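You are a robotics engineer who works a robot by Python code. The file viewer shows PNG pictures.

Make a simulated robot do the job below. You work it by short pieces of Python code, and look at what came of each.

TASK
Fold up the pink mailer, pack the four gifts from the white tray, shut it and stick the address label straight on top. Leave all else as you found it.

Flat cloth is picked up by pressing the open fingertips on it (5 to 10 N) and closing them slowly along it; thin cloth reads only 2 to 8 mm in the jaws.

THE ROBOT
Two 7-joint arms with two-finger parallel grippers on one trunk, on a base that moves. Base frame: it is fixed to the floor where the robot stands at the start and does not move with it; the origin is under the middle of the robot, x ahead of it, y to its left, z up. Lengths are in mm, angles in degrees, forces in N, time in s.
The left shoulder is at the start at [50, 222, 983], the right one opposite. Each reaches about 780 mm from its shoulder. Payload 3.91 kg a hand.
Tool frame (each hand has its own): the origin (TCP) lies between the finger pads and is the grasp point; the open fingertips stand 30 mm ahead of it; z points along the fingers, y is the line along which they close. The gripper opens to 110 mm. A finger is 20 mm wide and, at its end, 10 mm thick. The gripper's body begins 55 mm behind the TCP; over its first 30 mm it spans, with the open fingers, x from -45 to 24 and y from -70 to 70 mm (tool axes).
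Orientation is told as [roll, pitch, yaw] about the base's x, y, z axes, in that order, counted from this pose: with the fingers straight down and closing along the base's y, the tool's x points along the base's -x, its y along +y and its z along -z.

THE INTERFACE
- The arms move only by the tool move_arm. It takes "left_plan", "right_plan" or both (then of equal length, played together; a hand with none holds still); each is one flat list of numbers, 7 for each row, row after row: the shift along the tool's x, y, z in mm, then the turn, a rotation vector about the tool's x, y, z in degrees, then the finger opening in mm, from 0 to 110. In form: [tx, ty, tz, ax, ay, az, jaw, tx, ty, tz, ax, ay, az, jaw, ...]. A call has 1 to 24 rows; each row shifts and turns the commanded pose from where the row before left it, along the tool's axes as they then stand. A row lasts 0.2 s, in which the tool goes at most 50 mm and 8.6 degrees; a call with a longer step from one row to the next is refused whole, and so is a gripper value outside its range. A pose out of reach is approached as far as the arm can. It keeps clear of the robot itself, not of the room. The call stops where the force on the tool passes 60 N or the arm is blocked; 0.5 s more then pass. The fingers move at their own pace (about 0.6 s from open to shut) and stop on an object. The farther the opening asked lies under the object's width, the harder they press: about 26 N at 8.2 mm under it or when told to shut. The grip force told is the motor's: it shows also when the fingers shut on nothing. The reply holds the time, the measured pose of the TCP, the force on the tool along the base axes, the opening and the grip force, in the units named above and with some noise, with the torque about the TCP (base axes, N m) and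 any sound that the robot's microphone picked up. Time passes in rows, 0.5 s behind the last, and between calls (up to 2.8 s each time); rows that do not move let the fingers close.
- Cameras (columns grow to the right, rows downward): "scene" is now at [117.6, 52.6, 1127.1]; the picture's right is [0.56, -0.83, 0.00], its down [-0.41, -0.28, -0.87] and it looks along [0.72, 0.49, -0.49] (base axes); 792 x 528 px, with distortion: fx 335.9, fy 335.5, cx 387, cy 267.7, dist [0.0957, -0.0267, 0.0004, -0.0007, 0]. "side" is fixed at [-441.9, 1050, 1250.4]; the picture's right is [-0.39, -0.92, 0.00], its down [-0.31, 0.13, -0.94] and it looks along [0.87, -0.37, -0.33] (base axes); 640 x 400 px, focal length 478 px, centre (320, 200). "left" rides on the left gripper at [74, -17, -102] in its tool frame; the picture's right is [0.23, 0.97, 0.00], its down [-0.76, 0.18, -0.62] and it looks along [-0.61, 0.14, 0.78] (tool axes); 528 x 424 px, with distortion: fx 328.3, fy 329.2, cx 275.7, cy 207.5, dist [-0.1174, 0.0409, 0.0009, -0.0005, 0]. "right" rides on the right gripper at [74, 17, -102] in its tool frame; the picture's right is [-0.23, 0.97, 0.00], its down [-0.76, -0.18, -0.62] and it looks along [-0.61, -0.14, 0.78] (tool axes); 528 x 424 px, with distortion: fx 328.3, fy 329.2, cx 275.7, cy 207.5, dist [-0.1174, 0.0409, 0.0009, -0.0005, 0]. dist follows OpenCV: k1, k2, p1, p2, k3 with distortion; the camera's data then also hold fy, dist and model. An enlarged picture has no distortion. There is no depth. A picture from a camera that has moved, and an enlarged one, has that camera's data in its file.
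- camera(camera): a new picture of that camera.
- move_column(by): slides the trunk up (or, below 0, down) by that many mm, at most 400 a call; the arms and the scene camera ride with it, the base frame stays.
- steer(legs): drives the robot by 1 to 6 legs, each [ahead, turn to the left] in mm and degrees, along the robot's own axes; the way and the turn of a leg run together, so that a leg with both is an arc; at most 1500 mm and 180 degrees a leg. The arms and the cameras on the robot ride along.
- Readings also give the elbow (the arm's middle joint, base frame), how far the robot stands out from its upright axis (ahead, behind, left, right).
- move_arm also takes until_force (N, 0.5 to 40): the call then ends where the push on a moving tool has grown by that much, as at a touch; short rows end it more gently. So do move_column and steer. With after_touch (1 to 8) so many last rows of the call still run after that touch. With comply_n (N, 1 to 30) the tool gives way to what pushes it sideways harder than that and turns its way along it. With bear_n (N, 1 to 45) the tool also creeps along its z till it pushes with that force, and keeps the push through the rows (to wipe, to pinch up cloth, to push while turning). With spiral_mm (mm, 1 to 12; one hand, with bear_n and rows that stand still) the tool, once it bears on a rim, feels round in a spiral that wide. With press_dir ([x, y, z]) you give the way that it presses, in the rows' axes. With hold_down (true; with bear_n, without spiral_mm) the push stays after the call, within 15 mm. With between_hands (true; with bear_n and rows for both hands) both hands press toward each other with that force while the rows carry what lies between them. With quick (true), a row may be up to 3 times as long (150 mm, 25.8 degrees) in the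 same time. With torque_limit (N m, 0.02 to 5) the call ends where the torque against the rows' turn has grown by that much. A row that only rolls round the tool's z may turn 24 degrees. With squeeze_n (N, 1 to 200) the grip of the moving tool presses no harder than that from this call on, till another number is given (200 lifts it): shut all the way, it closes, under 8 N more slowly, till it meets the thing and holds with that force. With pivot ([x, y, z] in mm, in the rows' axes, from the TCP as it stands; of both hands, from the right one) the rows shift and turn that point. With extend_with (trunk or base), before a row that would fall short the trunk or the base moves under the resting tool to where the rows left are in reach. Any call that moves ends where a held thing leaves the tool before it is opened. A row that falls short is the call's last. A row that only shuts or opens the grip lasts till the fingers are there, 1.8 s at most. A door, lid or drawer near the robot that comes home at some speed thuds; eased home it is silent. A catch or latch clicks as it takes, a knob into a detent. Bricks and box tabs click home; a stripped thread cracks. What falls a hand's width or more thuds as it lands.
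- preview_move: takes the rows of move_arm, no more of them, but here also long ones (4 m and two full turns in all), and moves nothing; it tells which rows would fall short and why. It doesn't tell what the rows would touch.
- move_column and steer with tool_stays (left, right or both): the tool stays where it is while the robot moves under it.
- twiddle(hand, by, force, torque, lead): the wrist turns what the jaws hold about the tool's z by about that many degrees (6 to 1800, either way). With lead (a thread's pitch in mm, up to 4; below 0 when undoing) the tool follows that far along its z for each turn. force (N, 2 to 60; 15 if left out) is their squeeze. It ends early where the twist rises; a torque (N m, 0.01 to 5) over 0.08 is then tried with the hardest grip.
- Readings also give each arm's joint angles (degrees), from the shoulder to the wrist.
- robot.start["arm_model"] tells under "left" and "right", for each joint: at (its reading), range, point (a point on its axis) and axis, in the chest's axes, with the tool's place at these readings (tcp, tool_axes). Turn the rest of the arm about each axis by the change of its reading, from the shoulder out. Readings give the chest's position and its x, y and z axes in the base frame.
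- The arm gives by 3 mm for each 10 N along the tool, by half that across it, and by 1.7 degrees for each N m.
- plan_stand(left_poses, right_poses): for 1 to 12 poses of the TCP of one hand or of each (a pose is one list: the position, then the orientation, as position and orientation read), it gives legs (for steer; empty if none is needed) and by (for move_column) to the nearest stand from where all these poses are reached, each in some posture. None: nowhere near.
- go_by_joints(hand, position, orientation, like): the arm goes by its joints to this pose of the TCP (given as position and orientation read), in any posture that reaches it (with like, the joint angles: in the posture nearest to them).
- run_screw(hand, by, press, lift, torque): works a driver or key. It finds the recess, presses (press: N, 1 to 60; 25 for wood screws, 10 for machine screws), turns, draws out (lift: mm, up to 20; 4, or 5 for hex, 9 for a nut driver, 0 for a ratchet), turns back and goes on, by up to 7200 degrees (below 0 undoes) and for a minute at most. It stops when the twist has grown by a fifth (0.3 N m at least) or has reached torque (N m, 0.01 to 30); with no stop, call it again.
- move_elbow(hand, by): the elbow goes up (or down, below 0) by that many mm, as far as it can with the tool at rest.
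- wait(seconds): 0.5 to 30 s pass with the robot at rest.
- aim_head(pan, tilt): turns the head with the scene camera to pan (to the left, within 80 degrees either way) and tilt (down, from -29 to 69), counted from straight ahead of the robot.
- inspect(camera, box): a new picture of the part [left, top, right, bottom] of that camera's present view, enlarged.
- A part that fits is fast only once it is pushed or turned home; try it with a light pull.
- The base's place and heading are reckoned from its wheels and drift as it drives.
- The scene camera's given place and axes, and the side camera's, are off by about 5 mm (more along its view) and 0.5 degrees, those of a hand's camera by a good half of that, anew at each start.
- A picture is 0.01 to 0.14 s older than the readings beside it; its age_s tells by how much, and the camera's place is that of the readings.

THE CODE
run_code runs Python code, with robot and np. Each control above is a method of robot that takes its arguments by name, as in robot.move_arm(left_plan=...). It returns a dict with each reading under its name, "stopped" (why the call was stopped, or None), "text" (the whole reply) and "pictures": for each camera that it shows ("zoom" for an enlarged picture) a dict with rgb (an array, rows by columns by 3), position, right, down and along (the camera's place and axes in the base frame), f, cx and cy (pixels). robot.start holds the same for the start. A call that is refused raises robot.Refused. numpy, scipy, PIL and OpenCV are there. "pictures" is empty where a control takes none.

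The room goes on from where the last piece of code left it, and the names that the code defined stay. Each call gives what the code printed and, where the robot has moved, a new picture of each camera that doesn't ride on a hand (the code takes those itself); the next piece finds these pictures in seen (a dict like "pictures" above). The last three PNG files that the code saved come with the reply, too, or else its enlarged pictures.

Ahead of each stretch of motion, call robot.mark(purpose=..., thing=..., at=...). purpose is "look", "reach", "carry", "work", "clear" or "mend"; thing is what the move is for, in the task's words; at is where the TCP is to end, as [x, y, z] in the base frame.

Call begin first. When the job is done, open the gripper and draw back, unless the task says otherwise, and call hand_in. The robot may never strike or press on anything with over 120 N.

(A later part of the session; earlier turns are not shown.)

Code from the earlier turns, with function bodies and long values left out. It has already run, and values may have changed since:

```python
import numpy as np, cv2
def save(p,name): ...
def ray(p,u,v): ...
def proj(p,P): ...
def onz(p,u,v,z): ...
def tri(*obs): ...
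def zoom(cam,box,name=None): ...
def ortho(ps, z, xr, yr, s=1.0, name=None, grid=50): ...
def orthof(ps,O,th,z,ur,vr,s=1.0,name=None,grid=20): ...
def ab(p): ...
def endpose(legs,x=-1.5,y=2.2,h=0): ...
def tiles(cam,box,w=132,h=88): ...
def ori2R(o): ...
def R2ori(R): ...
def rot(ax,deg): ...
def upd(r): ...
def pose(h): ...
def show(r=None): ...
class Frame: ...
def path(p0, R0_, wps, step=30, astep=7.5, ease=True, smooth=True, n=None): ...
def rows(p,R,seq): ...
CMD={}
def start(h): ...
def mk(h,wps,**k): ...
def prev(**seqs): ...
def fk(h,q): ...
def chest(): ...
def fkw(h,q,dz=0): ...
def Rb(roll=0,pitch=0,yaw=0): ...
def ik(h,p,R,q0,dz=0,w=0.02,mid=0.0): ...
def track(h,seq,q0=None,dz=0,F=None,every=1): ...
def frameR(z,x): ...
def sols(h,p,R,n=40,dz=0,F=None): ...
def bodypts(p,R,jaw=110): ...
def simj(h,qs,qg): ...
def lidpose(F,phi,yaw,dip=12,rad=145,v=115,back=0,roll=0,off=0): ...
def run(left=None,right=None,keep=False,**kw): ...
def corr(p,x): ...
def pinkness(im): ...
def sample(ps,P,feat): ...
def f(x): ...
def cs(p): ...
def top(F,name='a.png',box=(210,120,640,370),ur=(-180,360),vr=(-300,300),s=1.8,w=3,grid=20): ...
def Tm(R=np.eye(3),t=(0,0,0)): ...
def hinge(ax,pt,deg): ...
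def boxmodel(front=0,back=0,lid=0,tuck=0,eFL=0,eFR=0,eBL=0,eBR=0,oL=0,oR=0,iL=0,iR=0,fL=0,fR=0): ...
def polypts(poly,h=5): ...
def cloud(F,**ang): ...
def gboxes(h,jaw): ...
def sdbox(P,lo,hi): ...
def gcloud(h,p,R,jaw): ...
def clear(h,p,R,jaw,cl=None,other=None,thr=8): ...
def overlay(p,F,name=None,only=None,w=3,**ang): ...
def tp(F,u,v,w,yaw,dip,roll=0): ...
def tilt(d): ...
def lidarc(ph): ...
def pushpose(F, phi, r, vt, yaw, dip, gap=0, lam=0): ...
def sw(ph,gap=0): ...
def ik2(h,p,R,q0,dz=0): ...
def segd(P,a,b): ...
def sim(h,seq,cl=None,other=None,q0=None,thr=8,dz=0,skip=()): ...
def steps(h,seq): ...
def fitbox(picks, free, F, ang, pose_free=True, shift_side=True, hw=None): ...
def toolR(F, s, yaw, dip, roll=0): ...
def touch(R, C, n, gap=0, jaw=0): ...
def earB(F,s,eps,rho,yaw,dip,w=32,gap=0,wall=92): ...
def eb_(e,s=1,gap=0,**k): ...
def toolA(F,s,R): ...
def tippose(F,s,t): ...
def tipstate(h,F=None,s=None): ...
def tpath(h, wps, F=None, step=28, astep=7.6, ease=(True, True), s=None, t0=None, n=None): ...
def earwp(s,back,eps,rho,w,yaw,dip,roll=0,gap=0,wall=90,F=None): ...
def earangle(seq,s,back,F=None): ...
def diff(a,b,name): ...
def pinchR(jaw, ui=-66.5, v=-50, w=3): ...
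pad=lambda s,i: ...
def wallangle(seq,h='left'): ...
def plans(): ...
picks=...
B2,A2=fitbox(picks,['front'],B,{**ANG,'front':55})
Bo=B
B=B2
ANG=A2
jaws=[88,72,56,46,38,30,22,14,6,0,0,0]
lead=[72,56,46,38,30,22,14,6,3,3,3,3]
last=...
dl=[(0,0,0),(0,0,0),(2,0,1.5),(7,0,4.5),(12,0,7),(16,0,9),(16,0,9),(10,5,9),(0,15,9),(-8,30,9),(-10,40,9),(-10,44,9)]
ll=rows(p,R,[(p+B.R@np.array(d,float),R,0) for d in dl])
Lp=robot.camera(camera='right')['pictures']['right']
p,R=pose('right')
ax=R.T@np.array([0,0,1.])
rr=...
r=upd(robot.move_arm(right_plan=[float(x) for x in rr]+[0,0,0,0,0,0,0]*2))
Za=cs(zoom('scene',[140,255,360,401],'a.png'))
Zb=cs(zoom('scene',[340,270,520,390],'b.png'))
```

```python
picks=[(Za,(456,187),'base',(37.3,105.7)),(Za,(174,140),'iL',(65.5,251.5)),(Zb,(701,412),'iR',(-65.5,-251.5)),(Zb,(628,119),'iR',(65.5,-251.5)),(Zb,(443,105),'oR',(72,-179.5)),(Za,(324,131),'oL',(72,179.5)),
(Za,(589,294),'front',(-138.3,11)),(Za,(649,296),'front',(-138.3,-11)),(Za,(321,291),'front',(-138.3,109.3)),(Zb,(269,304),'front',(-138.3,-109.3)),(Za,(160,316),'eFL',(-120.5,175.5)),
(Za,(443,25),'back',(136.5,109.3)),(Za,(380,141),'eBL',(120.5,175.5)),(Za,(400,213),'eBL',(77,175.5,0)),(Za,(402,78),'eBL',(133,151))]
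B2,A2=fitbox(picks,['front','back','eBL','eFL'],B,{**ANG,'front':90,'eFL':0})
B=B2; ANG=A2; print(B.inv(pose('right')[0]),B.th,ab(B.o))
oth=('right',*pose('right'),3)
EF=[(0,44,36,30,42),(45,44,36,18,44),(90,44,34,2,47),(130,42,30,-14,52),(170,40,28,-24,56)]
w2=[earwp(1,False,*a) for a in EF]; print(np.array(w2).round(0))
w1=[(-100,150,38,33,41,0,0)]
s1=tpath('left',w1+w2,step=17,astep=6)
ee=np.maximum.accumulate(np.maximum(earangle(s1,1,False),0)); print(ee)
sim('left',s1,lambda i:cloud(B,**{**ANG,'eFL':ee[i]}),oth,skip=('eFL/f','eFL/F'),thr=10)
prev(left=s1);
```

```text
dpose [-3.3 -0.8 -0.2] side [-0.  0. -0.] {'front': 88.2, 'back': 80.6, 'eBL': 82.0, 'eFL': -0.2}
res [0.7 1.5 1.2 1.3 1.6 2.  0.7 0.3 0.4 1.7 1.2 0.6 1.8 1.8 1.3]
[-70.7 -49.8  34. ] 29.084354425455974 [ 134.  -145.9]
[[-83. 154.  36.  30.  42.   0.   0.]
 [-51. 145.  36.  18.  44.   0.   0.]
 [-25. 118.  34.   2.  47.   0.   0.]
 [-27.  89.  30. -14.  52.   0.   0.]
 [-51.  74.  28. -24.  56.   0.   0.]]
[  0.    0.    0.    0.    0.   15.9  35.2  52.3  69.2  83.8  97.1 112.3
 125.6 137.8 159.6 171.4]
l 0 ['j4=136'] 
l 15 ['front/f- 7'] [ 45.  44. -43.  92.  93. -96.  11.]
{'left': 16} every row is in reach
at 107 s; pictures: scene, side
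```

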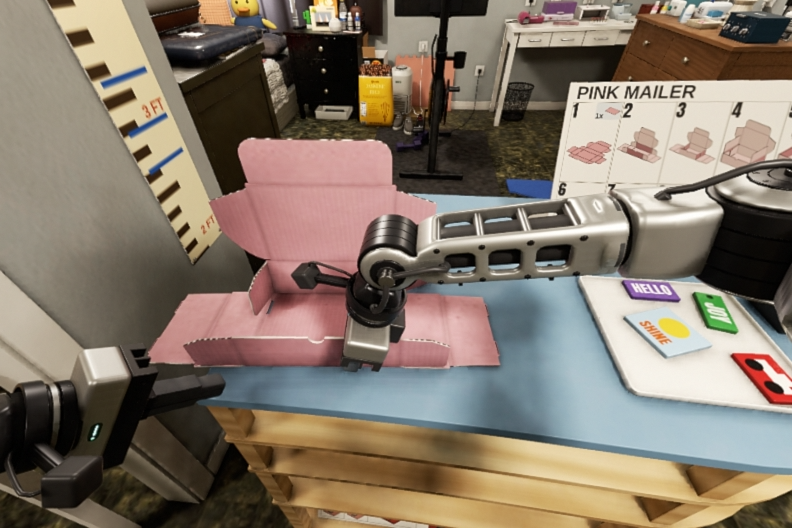

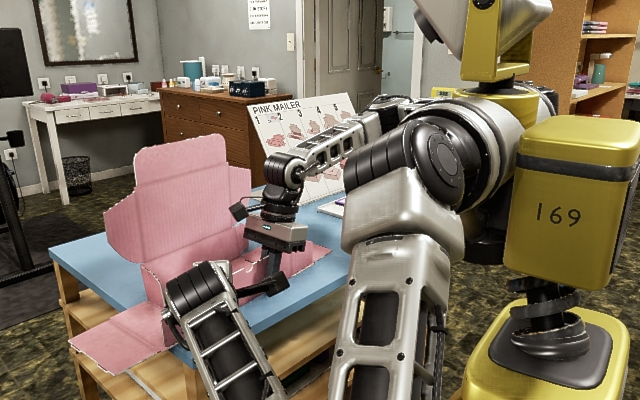

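```python
EF=[(0,44,36,30,42),(45,44,36,18,44),(90,44,34,2,47),(125,42,31,-13,52),(148,40,29,-21,55)]
w2=[earwp(1,False,*a) for a in EF]
s1=tpath('left',w1+w2,step=17,astep=6)
robot.mark(purpose="work",thing="pink mailer front-left ear",at=list(s1[-1][0]))
r=run(left=s1,quiet=True)
s=tpath('left',[earwp(1,False,171,40,28,-23,56)],step=4,ease=(False,False))
r=run(left=s,until_force=6); print(tipstate('left'),earangle([(*pose('left'),0)],1,False))
Za=cs(zoom('scene',[180,255,400,401])); overlay(Za,B,'a.png',**{**ANG,'eFL':170})
robot.mark(purpose="clear",thing="pink mailer front-left ear",at=list(B([-25,190,70])))
s=tpath('left',[(-22,90,32,-14,53,0,0),(-14,128,42,-4,48,0,0),(-14,175,45,0,45,0,0)],step=22)
r=run(left=s)
Zb=cs(zoom('scene',[180,240,400,386])); overlay(Zb,B,'b.png',**{**ANG,'eFL':90})
Lp=robot.camera(camera='left')['pictures']['left']; overlay(Lp,B,'c.png',**{**ANG,'eFL':90});
```

```text
stopped: None
  > left joints allow a turn about the tool's z of: [180.0, -160.0]
left B [-43.6  90.4  51.2] oriB [-34.   -0.1 -23.2] F [ 0.1 -0.3  0.6] M [-0.04, -0.03, 0.01] jaw 0.1 21.1 q [39.5, 40.1, -34.0, 92.2, 87.6, -101.0, 11.7]
right B [-70.8 -49.7  33.9] oriB [  1.   15.5 -89.4] F [-3.1 -3.4 19.6] M [0.12, -0.08, 0.03] jaw 2.6 22.1 q [83.2, 14.3, -100.5, 96.9, -97.7, 63.4, -5.3]
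t 111.7 chest [-8.0, 590.0, 1113.8]
[-50.2  75.   26.3 -23.   56.    0.2] [170.4]
stopped: None
  > left joints allow a turn about the tool's z of: [180.0, -160.0]
left B [-14.7 194.5  66. ] oriB [-45.    0.3   0.1] F [ 0.3 -0.5 -0.1] M [0.0, 0.0, -0.02] jaw 0.1 20.2 q [32.6, 49.0, -19.6, 80.8, 97.8, -95.3, 11.6]
right B [-70.8 -49.7  33.9] oriB [  1.   15.5 -89.4] F [-2.5 -3.7 19.3] M [0.1, -0.12, 0.04] jaw 2.6 21.6 q [83.2, 14.3, -100.4, 96.8, -97.7, 63.4, -5.3]
t 113.4 chest [-8.1, 590.0, 1113.8]
at 113 s; pictures: scene, side, a.png, b.png, c.png
```

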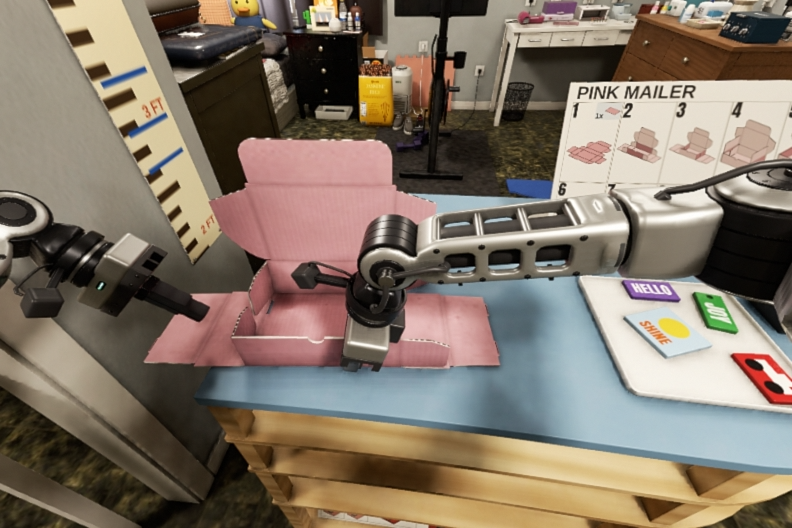

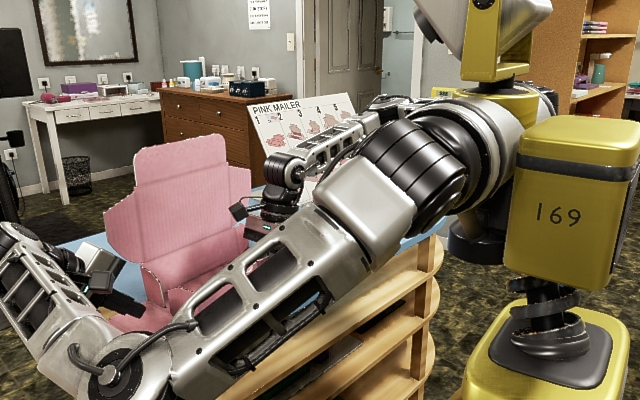

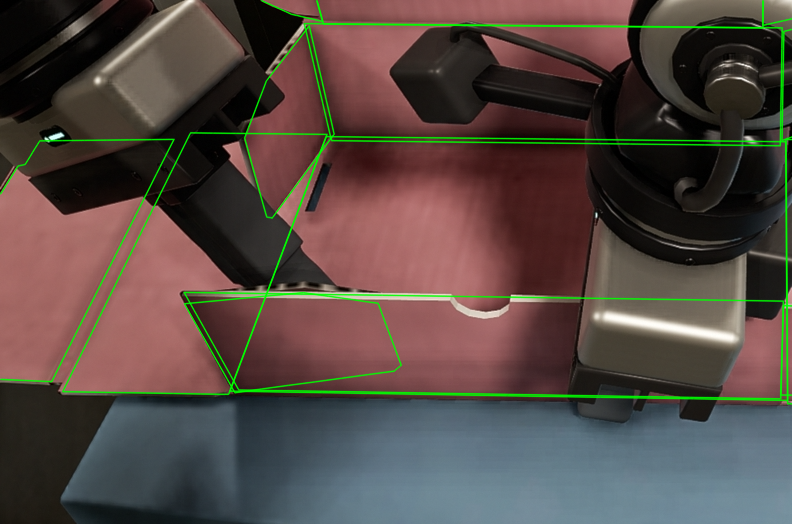

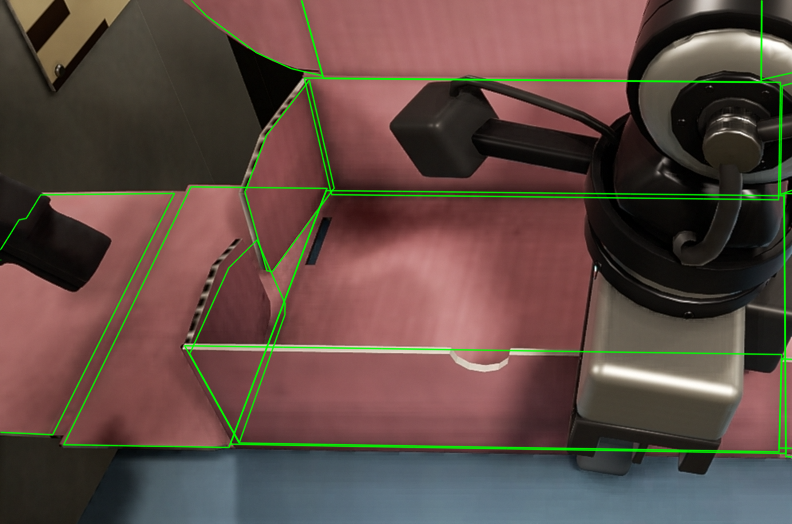

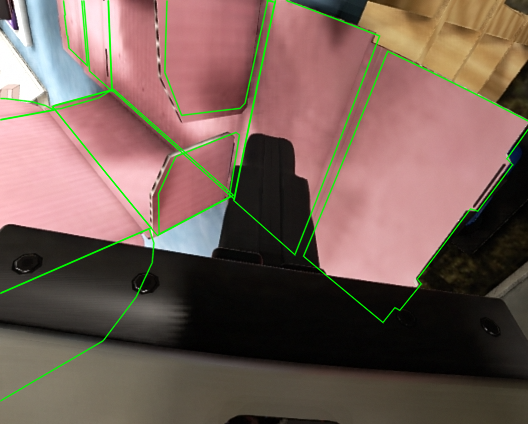

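```python
ANG.update(eFL=83,front=89)
wS=[(-12,250,34,12,54,0,0),(-12,270,4,14,55,0,0),(-12,262,-18,14,52,0,0),(-8,226,-8,10,42,0,0),(-3,192,19,4,36,0,0),(0,168,42,0,36,0,0),(0,141,54,0,40,0,0),(0,121,55,0,46,0,0)]
s1=tpath('left',wS,step=17,astep=6)
def sideangle(seq,s=1,h='left'):
    out=[]
    for p,R,j in seq:
        P=B.inv(np.concatenate([v for k,v in gcloud(h,p,R,0).items() if k[0] in'fF'])); a=s*P[:,1]-112; b=P[:,2]-1.5; m=(np.hypot(a,b)<141)
        out.append(np.degrees(np.arctan2(b[m],a[m])).max()+1 if m.any() else -99)
    return np.array(out)
sa=sideangle(s1); sa[:8]=np.minimum(sa[:8],0); sa=np.maximum(sa,0); print(len(s1),sa)
sim('left',s1,lambda i:cloud(B,**ANG,oL=sa[i]),oth,thr=7,skip=('oL/f',))
prev(left=s1);
```

```text
19 [ 0.   0.   0.   0.   0.   0.   0.   0.   0.  10.5 16.1 22.8 28.9 35.9
 44.2 55.2 68.5 82.2 89.3]
l 2 ['WALL/wrist 22'] 
l 3 ['WALL/wrist 10'] 
l 4 ['WALL/wrist -2'] 
l 5 ['WALL/wrist -12'] 
l 6 ['WALL/wrist -17'] 
l 7 ['iL/f- 6', 'WALL/wrist -18'] 
l 8 ['iL/f- 2', 'WALL/wrist -18'] 
l 9 ['iL/F- 0', 'WALL/wrist -15'] 
l 10 ['iL/F- -1', 'WALL/wrist -8'] 
l 11 ['iL/F- 0', 'WALL/wrist -2'] 
l 12 ['iL/F- -0', 'WALL/wrist 8'] 
l 13 ['iL/F- 1', 'WALL/wrist 20'] 
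l 14 ['iL/F- 1'] 
l 15 ['iL/f- 2'] 
l 16 ['iL/f- 4'] 
l 17 ['eFL/f- 7', 'eBL/f- 3'] 
l 18 ['eFL/f- 2', 'eBL/f- 2'] [ 38.  46. -28.  85.  97. -90.  19.]
{'left': 19} every row is in reach
at 113 s; pictures: scene, side
```

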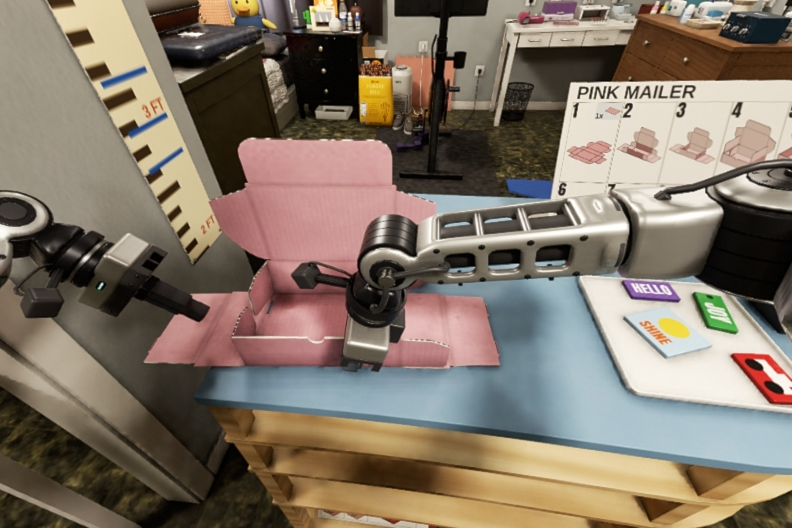

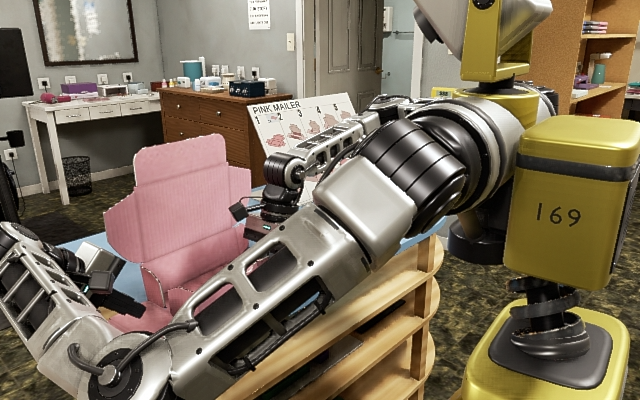

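```python
wS=[(-24,246,34,26,56,0,0),(-32,269,4,32,58,0,0),(-30,262,-19,32,55,0,0),(-18,226,-10,26,44,0,0),(-6,192,18,12,37,0,0),(0,168,42,3,37,0,0),(0,141,54,0,41,0,0),(0,121.5,55,0,47,0,0)]
s1=tpath('left',wS,step=17,astep=7)
sa=sideangle(s1); sa[:9]=np.minimum(sa[:9],0); sa=np.maximum(sa,0); print(len(s1),sa)
sim('left',s1,lambda i:cloud(B,**ANG,oL=sa[i]),oth,thr=7,skip=('oL/f','iL/F','iL/f'))
print([ (ab(p-190*R[:,2]).round(0).tolist()) for p,R,j in s1[3:12]])
```

```text
19 [ 0.   0.   0.   0.   0.   0.   0.   0.   0.  13.1 18.5 24.6 30.1 36.3
 44.2 54.7 67.9 81.8 88.9]
l 3 ['WALL/wrist 24'] 
l 11 ['WALL/wrist 7'] 
l 12 ['WALL/wrist 11'] 
l 13 ['WALL/wrist 20'] 
l 17 ['eFL/f- 7', 'eBL/f- 4'] 
l 18 ['eFL/f- 2', 'eBL/f- 2'] [ 37.  45. -26.  85.  95. -92.  20.]
[[33.0, 198.0], [21.0, 203.0], [12.0, 209.0], [7.0, 212.0], [6.0, 212.0], [3.0, 213.0], [7.0, 213.0], [18.0, 213.0], [35.0, 215.0]]
at 113 s; pictures: none, as the robot has not moved
```

```python
robot.mark(purpose="work",thing="pink mailer left side wall",at=list(s1[-1][0]))
r=run(left=s1); print(tipstate('left'))
A_={**ANG,'oL':89,'eFL':90,'eBL':90}
Zb=cs(zoom('scene',[150,220,400,386])); overlay(Zb,B,'b.png',**A_); save(Zb,'a.png')
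Lp=robot.camera(camera='left')['pictures']['left']; overlay(Lp,B,'c.png',**A_);
```

```text
stopped: None
  > left joints allow a turn about the tool's z of: [190.0, -150.0]
left B [  0.9 161.5  84.3] oriB [-42.9  -0.6   0.6] F [ 2.2 37.5 12.1] M [-0.38, -0.01, -0.38] jaw 0.1 20.4 q [37.5, 45.4, -22.7, 83.5, 94.0, -94.6, 18.3]
right B [-67.8 -57.9  33.1] oriB [  2.1  14.5 -90.9] F [ -2.2 -23.1  22.7] M [0.18, -0.66, -0.7] jaw 3.6 24.1 q [83.6, 15.2, -101.0, 97.8, -99.1, 63.9, -3.0]
t 117.7 chest [-9.5, 590.7, 1113.9]
[  1.4 141.1  62.3   1.3  47.1   0.9]
at 118 s; pictures: scene, side, b.png, a.png, c.png
```

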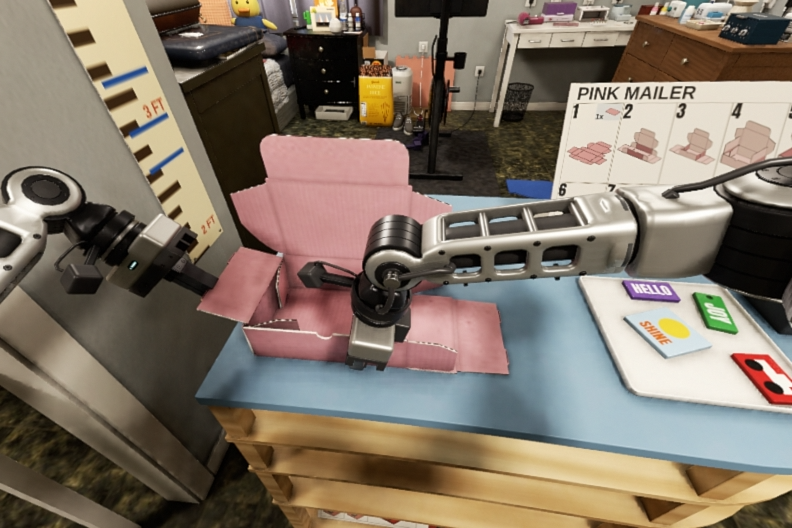

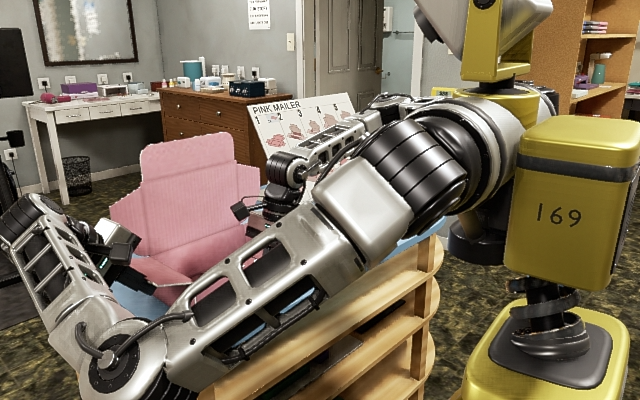

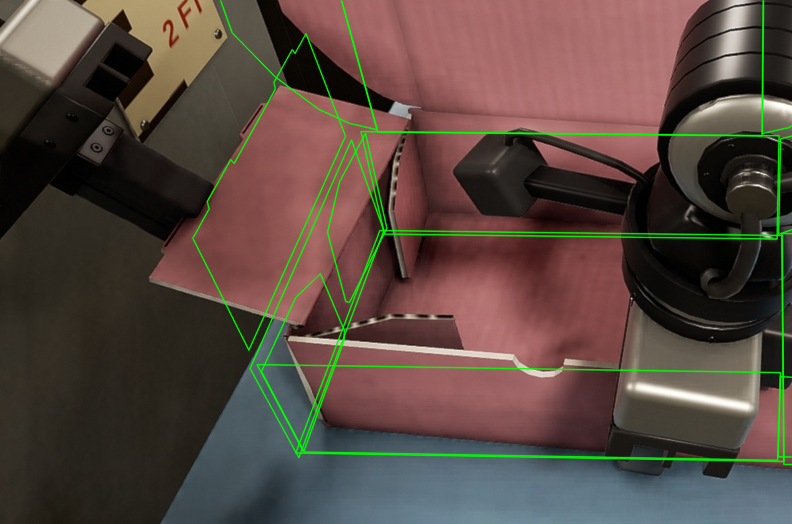

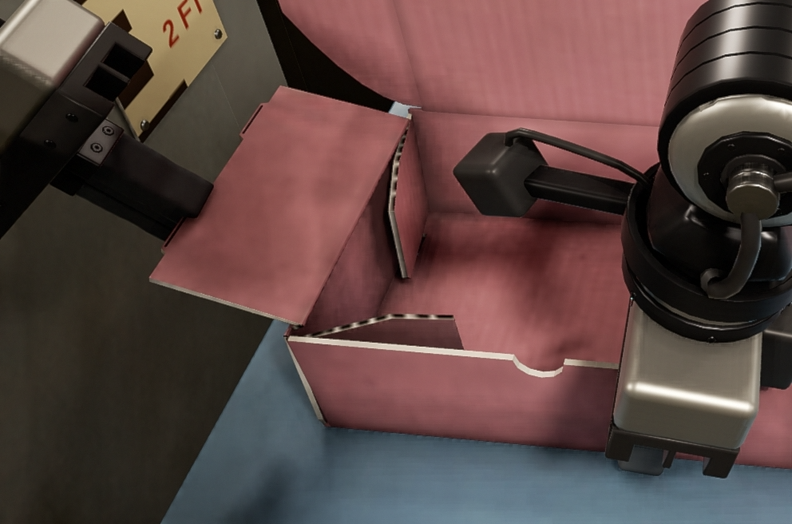

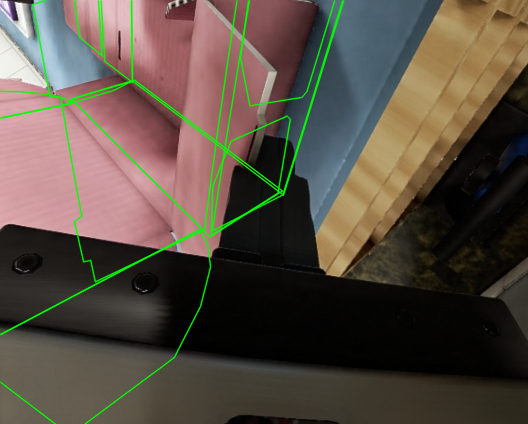

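```python
CMD['left']=s1[-1][:2]
s=tpath('left',[(0,150,56,0,47,0,0),(0,178,48,0,45,0,0)],step=12)
robot.mark(purpose="mend",thing="pink mailer left side wall",at=list(s[-1][0]))
r=run(left=s); print(tipstate('left'))
Za=cs(zoom('scene',[150,220,400,386],'a.png')); Zb=cs(zoom('scene',[340,270,520,390],'b.png'))
Lp=robot.camera(camera='left')['pictures']['left']; save(Lp,'c.png')
```

```text
stopped: None
  > left joints allow a turn about the tool's z of: [180.0, -160.0]
left B [  1.3 200.3  69.8] oriB [-44.9   0.   -0.2] F [-0.2  2.2  0.3] M [-0.03, 0.06, -0.04] jaw 0.1 20.5 q [36.7, 47.2, -21.1, 75.8, 96.6, -96.9, 9.6]
right B [-67.4 -52.3  33.6] oriB [  1.3  14.7 -90.6] F [ 0.5 -8.5 19.6] M [-0.1, -0.4, -0.48] jaw 3.5 22.8 q [83.4, 14.3, -100.6, 96.8, -98.2, 63.9, -4.0]
t 119.5 chest [-8.2, 588.3, 1113.9]
[  1.2 179.2  48.5  -0.2  45.1  -0. ]
at 119 s; pictures: scene, side, a.png, b.png, c.png
```

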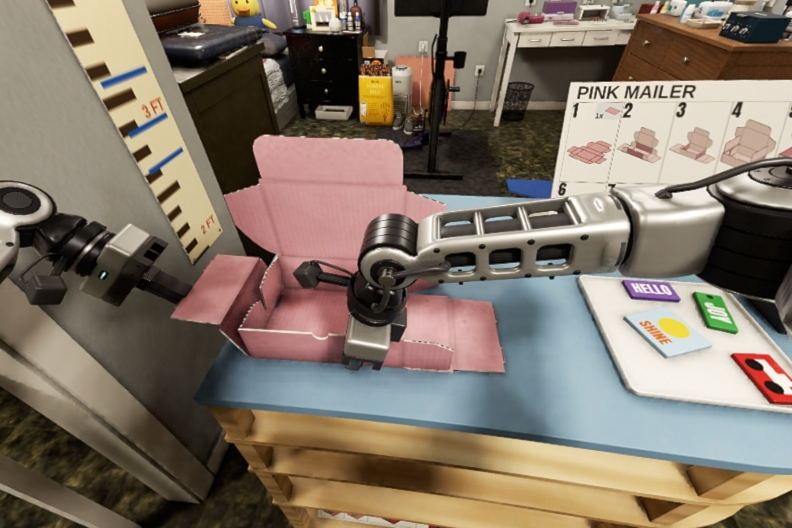

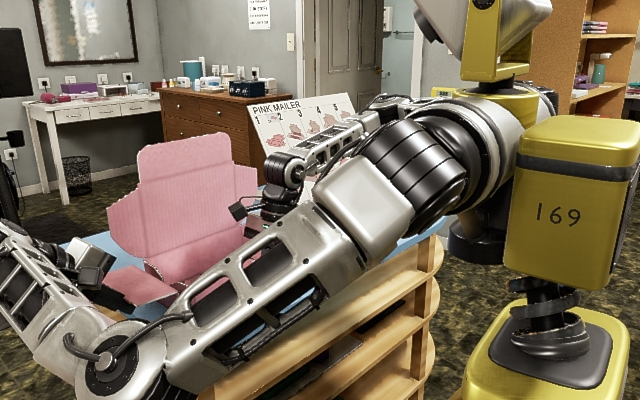

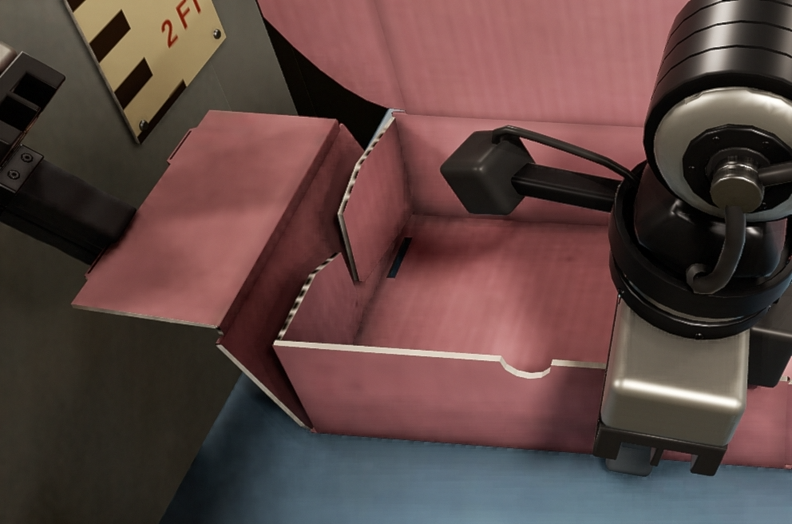

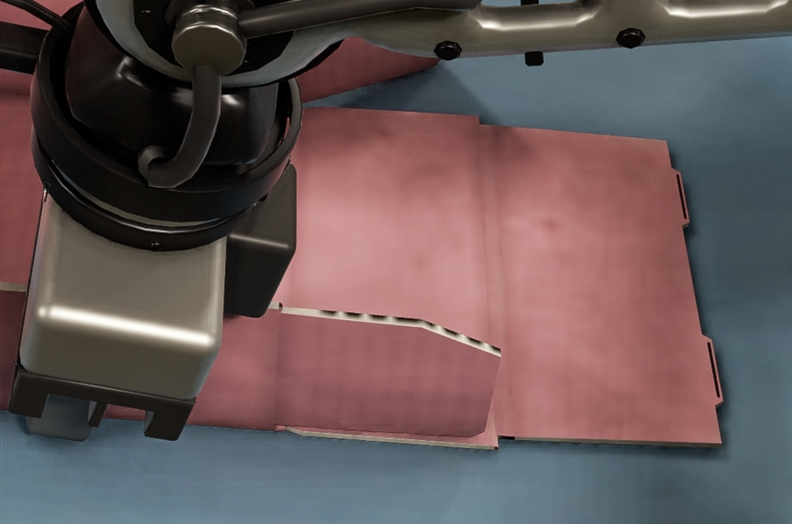

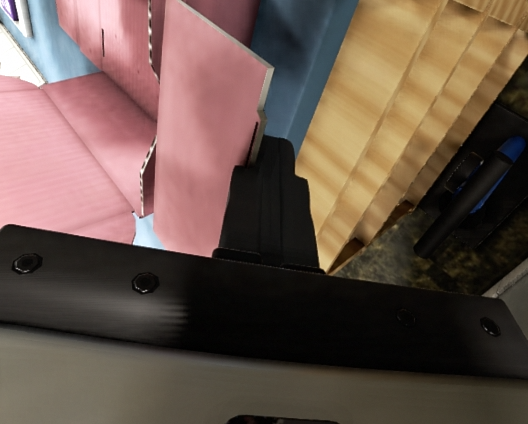

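```python
picks=[(Za,(400,257),'base',(37.3,105.7)),(Zb,(721,443),'iR',(-65.5,-251.5)),(Zb,(667,141),'iR',(65.5,-251.5)),(Zb,(478,116),'oR',(72,-179.5)),
(Za,(501,356),'front',(-138.3,11)),(Za,(552,360),'front',(-138.3,-11)),(Za,(276,341),'front',(-138.3,109.3)),(Zb,(282,307),'front',(-138.3,-109.3)),(Za,(337,254),'eFL',(-120.5,175.5)),
(Za,(395,113),'back',(136.5,109.3)),(Za,(340,214),'eBL',(120.5,175.5)),(Za,(357,280),'eBL',(77,175.5,0)),
(Za,(209,111),'iL',(65.5,251.5)),(Za,(72,304),'iL',(-65.5,251.5)),(Za,(337,120),'iL',(67.5,186)),(Za,(219,325),'iL',(-67.5,186)),(Za,(218,346),'oL',(-72,179.5,1.5))]
B2,A2=fitbox(picks,['front','back','eBL','eFL','oL','iL'],B,{**ANG,'oL':72,'iL':-60})
B=B2; ANG=A2; print(B.inv(pose('right')[0]),R2ori(B.R.T@pose('right')[1]),B.th,ab(B.o),tipstate('left')); overlay(Za,B,'a.png',**ANG);
```

```text
dpose [ 6.3 -9.8 -4. ] side [-0. -0. -0.] {'front': 87.8, 'back': 81.2, 'eBL': 84.6, 'eFL': 86.8, 'oL': 72.7, 'iL': -68.7}
res [1.1 0.8 0.4 0.6 0.5 0.6 0.2 0.9 1.2 2.2 1.7 1.5 0.2 1.  2.1 1.4 4.6]
[-70.6 -47.7  33.6] [  1.3  14.7 -86.5] 25.04221338003771 [ 141.2 -155.1] [-18.4 188.1  48.5   3.9  45.1   0. ]
at 119 s; pictures: a.png
```

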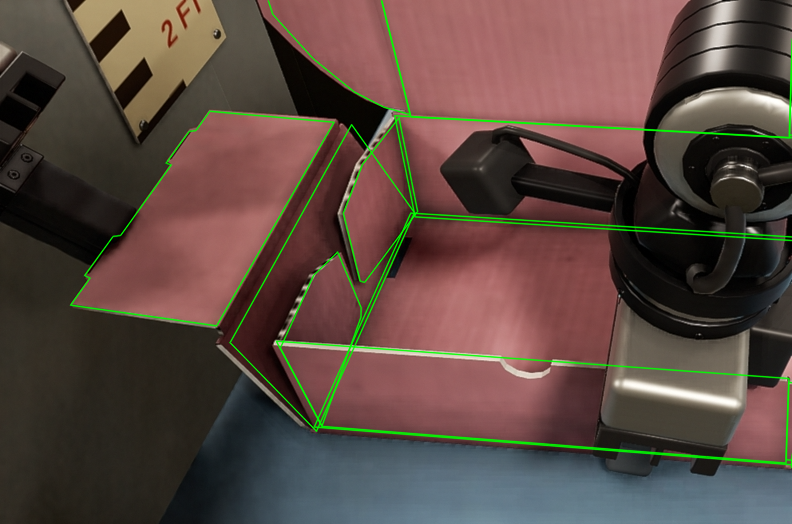

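```python
wS=[(-16,212,58,8,36,0,0),(-8,197,84,5,30,0,0),(-2,173,103,2,30,0,0),(0,146,113,0,33,0,0),(0,120,116,0,38,0,0)]
s1=tpath('left',wS,step=14,astep=6)
oth=('right',*pose('right'),3)
sim('left',s1,{k:v for k,v in cloud(B,**ANG).items() if k not in('oL','iL')},oth,thr=10)
p,R=pose('right'); ax=R.T@np.array([0,0,1.]); dv=R.T@B.R@np.array([0,-1.,0])
rr=[]
for i in range(len(s1)):
    k=1/3 if i<3 else 0; rr+=[*(dv*1.2*k),*(ax*-3.6*k),0]
r=upd(robot.move_arm(left_plan=rows(*pose('left'),s1),right_plan=[round(float(x),3) for x in rr])); show(r); print(tipstate('left'))
A_={**ANG,'oL':88,'iL':5,'eFL':90,'eBL':90}
Za=cs(zoom('scene',[150,200,400,386])); overlay(Za,B,'b.png',**A_); save(Za,'a.png')
Lp=robot.camera(camera='left')['pictures']['left']; overlay(Lp,B,'c.png',**A_);
```

```text
l 1 ['WALL/wrist 12'] 
l 2 ['WALL/wrist -4'] 
l 3 ['WALL/wrist -2'] 
l 4 ['WALL/wrist 5'] 
l 5 ['WALL/wrist 15'] 
l 11 [] [ 52.  49. -39.  77. 112. -91.  15.]
stopped: None
  > left joints allow a turn about the tool's z of: [190.0, -160.0]
  > right joints allow a turn about the tool's z of: [210.0, -170.0]
left B [ -1.6 144.1 134.3] oriB [-52.2  -0.1   0.3] F [ 0.6  0.3 -0.4] M [0.0, 0.01, 0.05] jaw 0.1 20.4 q [44.7, 41.5, -23.0, 78.2, 102.0, -99.1, 18.6]
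right B [-72.  -46.9  33. ] oriB [  1.3  14.9 -89.1] F [ 2.9 -3.5 19.5] M [-0.03, -0.35, 0.01] jaw 3.0 21.4 q [83.5, 14.4, -100.6, 97.4, -99.1, 63.8, -0.6]
t 122.3 chest [-7.5, 589.5, 1113.8]
[ -1.5 120.4 115.9   0.3  37.8   0.1]
at 122 s; pictures: scene, side, b.png, a.png, c.png
```

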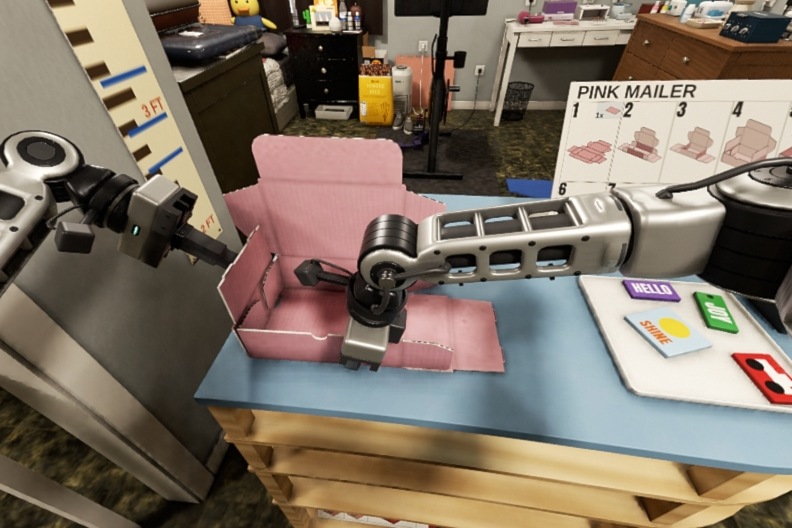

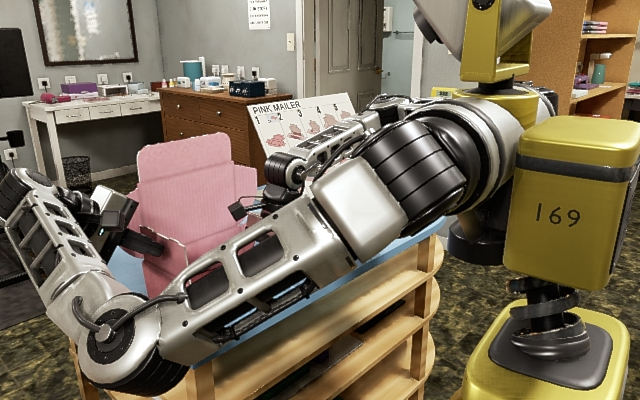

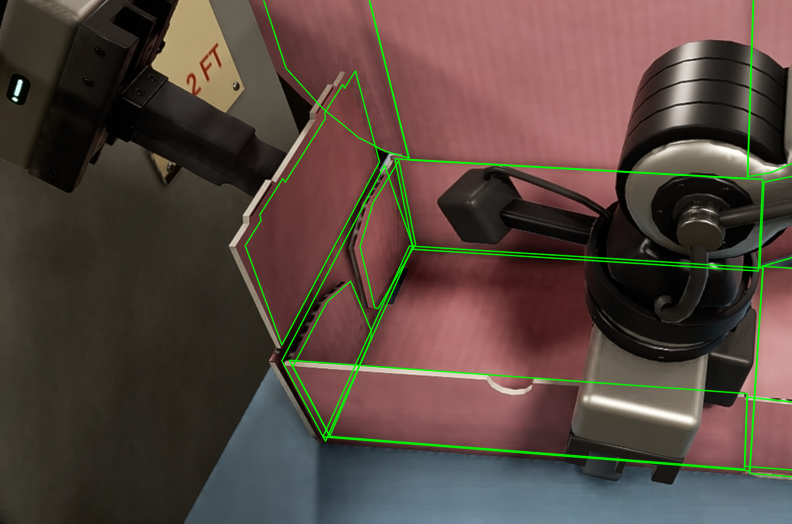

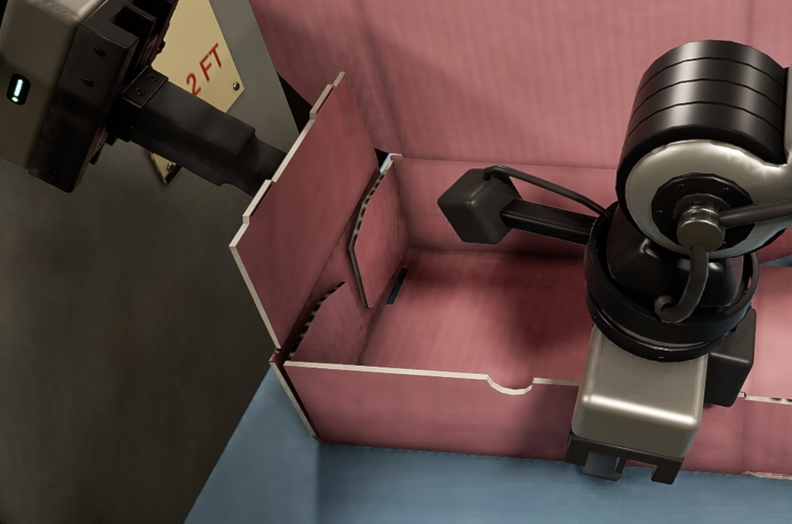

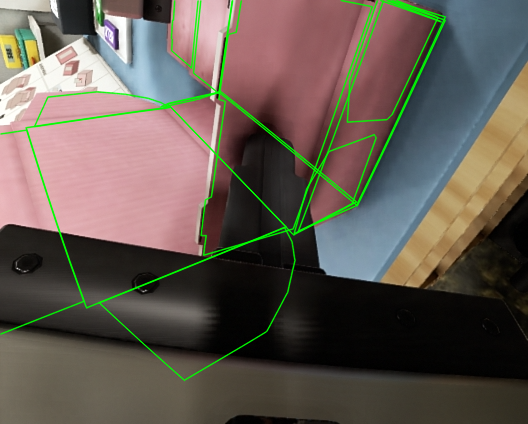

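```python
B=Frame(B([-1.3,2,0]),B.th); ANG.update(oL=89,iL=3,eFL=88,eBL=87)
def forkseq(h,wps,s=1,u=0,F=None,yaw=0):
    # wps: (Pv,Pw,dip,gap): corner of the inner pad's tip, dip, opening
    F=F or B; out=[]
    for Pv,Pw,d,g in wps:
        T=[u,s*(Pv+g/2*np.sin(np.radians(d))),Pw-g/2*np.cos(np.radians(d)),yaw,d,0]; out.append((*tippose(F,s,T),g))
    return out
def lagjaw(seq,j0):
    js=[j0]+[x[2] for x in seq]; return [(p,R,j) for (p,R,_),j in zip(seq+[seq[-1]],js)]
RO=[(112,113,41,6),(103,108,45,20),(94,103,49,34),(85,99,55,43),(78,93,61,48),(76,85,65,48),(75,76,69,45),(76,67,73,42),(76,57,77,42)]
s1=forkseq('left',RO); 
for (Pv,Pw,d,g) in RO: print('outer tip %.1f %.1f'%(Pv+g*np.sin(np.radians(d)),Pw-g*np.cos(np.radians(d))),end='; ')
psi=[10,22,36,48,60,74,88,104,119]
oth=('right',*pose('right'),3)
sim('left',s1,lambda i:cloud(B,**{**ANG,'iL':psi[i]}),oth,thr=6); print(steps('left',s1))
```

```text
outer tip 115.9 108.5; outer tip 117.1 93.9; outer tip 119.7 80.7; outer tip 120.2 74.3; outer tip 120.0 69.7; outer tip 119.5 64.7; outer tip 117.0 59.9; outer tip 116.2 54.7; outer tip 116.9 47.6; l 0 ['iL/f- -1'] 
l 1 ['iL/f- -1'] 
l 2 ['iL/f- -2'] 
l 3 ['iL/f- -2'] 
l 4 ['oL/f+ 5', 'iL/f- -3'] 
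l 5 ['oL/f+ 5', 'iL/f- -1'] 
l 6 ['eFL/f+ 5', 'eBL/f+ 4', 'oL/f+ 3', 'iL/f- -1'] 
l 7 ['eFL/f+ 3', 'eBL/f+ 2', 'oL/f+ 2', 'iL/f- 1'] 
l 8 ['eFL/f+ 4', 'eBL/f+ 3', 'oL/f+ 3', 'iL/f- -0'] [ 61.  42. -57.  92.  80. -95.  37.]
(np.float64(9.84064062955253), np.float64(6.0))
at 122 s; pictures: none, as the robot has not moved
```

```python
robot.mark(purpose="work",thing="pink mailer left side wall",at=list(B([0,109,50])))
sq=[(p,R,j) for (p,R,_),j in zip(s1,[0]+[x[2] for x in s1])]+[s1[-1]]
r=run(left=sq); print(tipstate('left'))
A_={**ANG,'iL':119}
Za=cs(zoom('scene',[190,230,400,386])); overlay(Za,B,'b.png',**A_); save(Za,'a.png')
Lp=robot.camera(camera='left')['pictures']['left']; overlay(Lp,B,'c.png',**A_);
```

```text
stopped: None
  > left joints allow a turn about the tool's z of: [210.0, -140.0]
left B [  1.2 102.6  80.2] oriB [-12.9  -0.1  -0.1] F [ 1.  -0.2  2.4] M [-0.05, 0.0, -0.01] jaw 42.0 0.5 q [53.6, 36.8, -44.2, 91.0, 71.3, -102.7, 34.8]
right B [-70.7 -48.8  33. ] oriB [  1.4  14.9 -89.1] F [ 2.7 -3.5 19.3] M [-0.06, -0.36, 0.01] jaw 3.0 21.0 q [83.4, 14.4, -100.6, 97.4, -99.1, 63.8, -0.6]
t 124.6 chest [-7.6, 589.5, 1113.8]
[ 1.3 95.9 51.   0.3 77.1  0.4]
at 125 s; pictures: scene, side, b.png, a.png, c.png
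```

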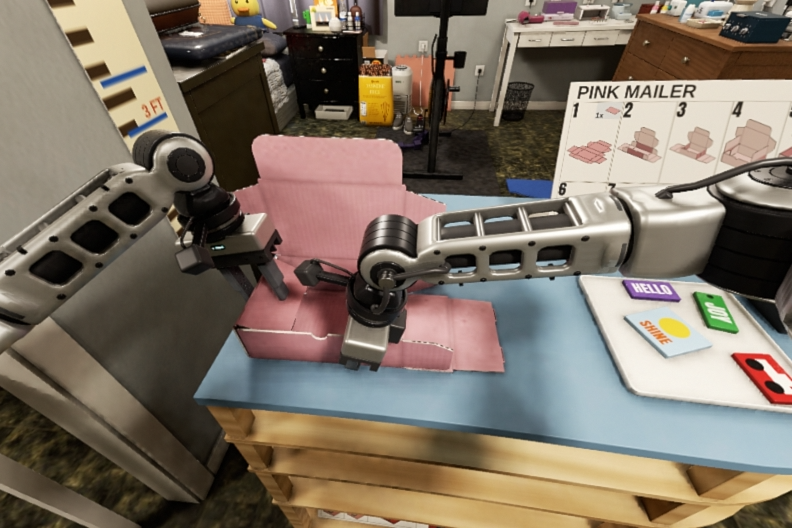

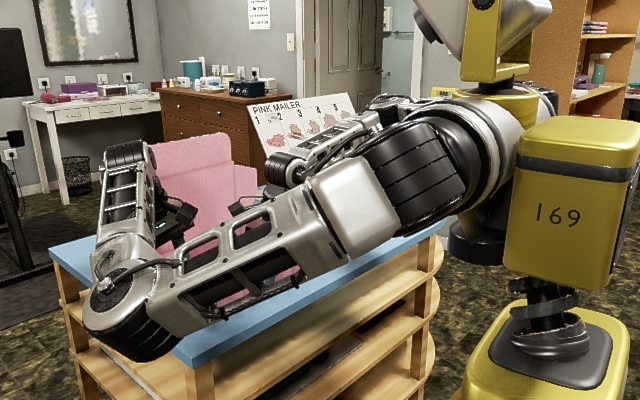

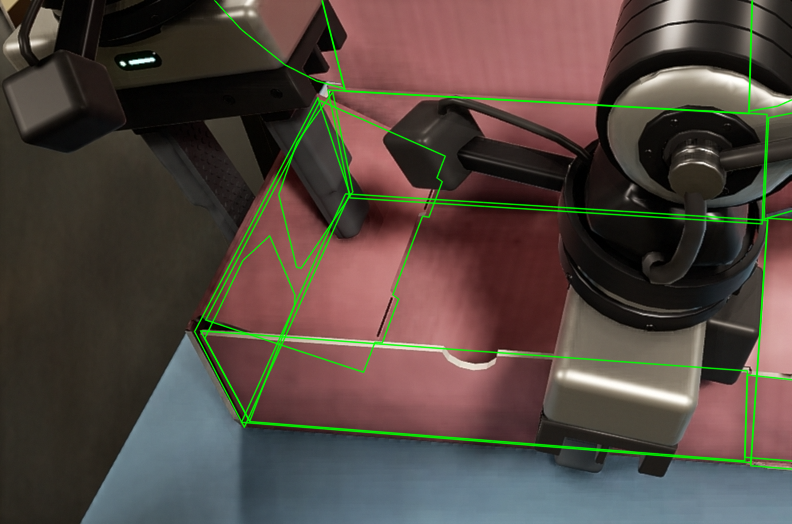

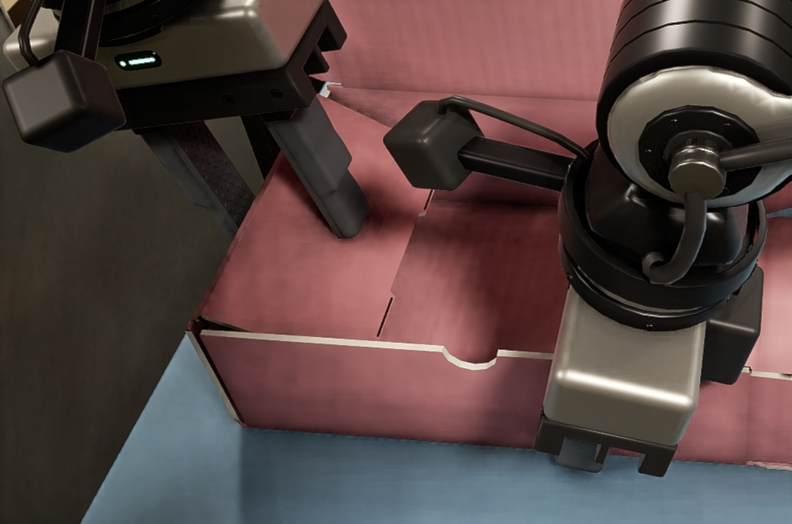

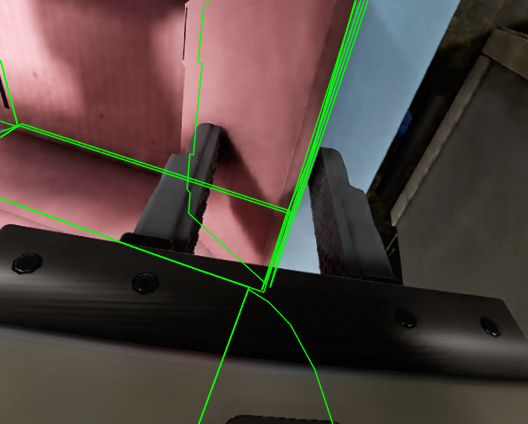

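```python
RO2=[(77,47,81,39),(79.5,37,85,36),(82,27,89,33),(82,19,90,33),(88,18,90,27),(94,18,90,21),(100,18,90,15),(104,18,90,10.5)]
s1=forkseq('left',RO2)
sim('left',s1,cloud(B,**{**ANG,'iL':170}),oth,thr=8,skip=('iL/','oL/f','oL/F','eFL','eBL'))
js=[42]+[x[2] for x in s1][:-1]
sq=[(p,R,j) for (p,R,_),j in zip(s1,js)]+[(*s1[-1][:2],8),(*s1[-1][:2],0),(*s1[-1][:2],0)]
r=run(left=sq); print(tipstate('left'))
A_={**ANG,'iL':180,'oL':90}
Za=cs(zoom('scene',[190,230,400,386])); save(Za,'a.png')
Lp=robot.camera(camera='left')['pictures']['left']; save(Lp,'c.png');
Rq=robot.camera(camera='right')['pictures']['right']; save(Rq,'b.png');
```

```text
l 3 ['o_cam/body2 7'] 
l 7 [] [ 67.  41. -72.  91.  73. -93.  42.]
stopped: None
  > left joints allow a turn about the tool's z of: [210.0, -140.0]
left B [ -1.1 109.1  49.3] oriB [0.2 0.  0.3] F [-0.8 -3.5 -0.2] M [0.13, 0.11, 0.25] jaw 8.2 25.6 q [55.5, 35.8, -54.0, 91.7, 62.2, -103.4, 38.6]
right B [-69.7 -48.4  32.7] oriB [  1.4  15.  -89. ] F [ 3.5 -0.8 19.4] M [-0.06, -0.33, 0.06] jaw 3.0 21.6 q [83.4, 14.2, -100.7, 97.3, -99.2, 63.7, -0.6]
t 127.5 chest [-8.1, 591.5, 1113.9]
[  -1.1  109.2   19.3 -179.7   89.8  180. ]
at 128 s; pictures: scene, side, a.png, c.png, b.png
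```

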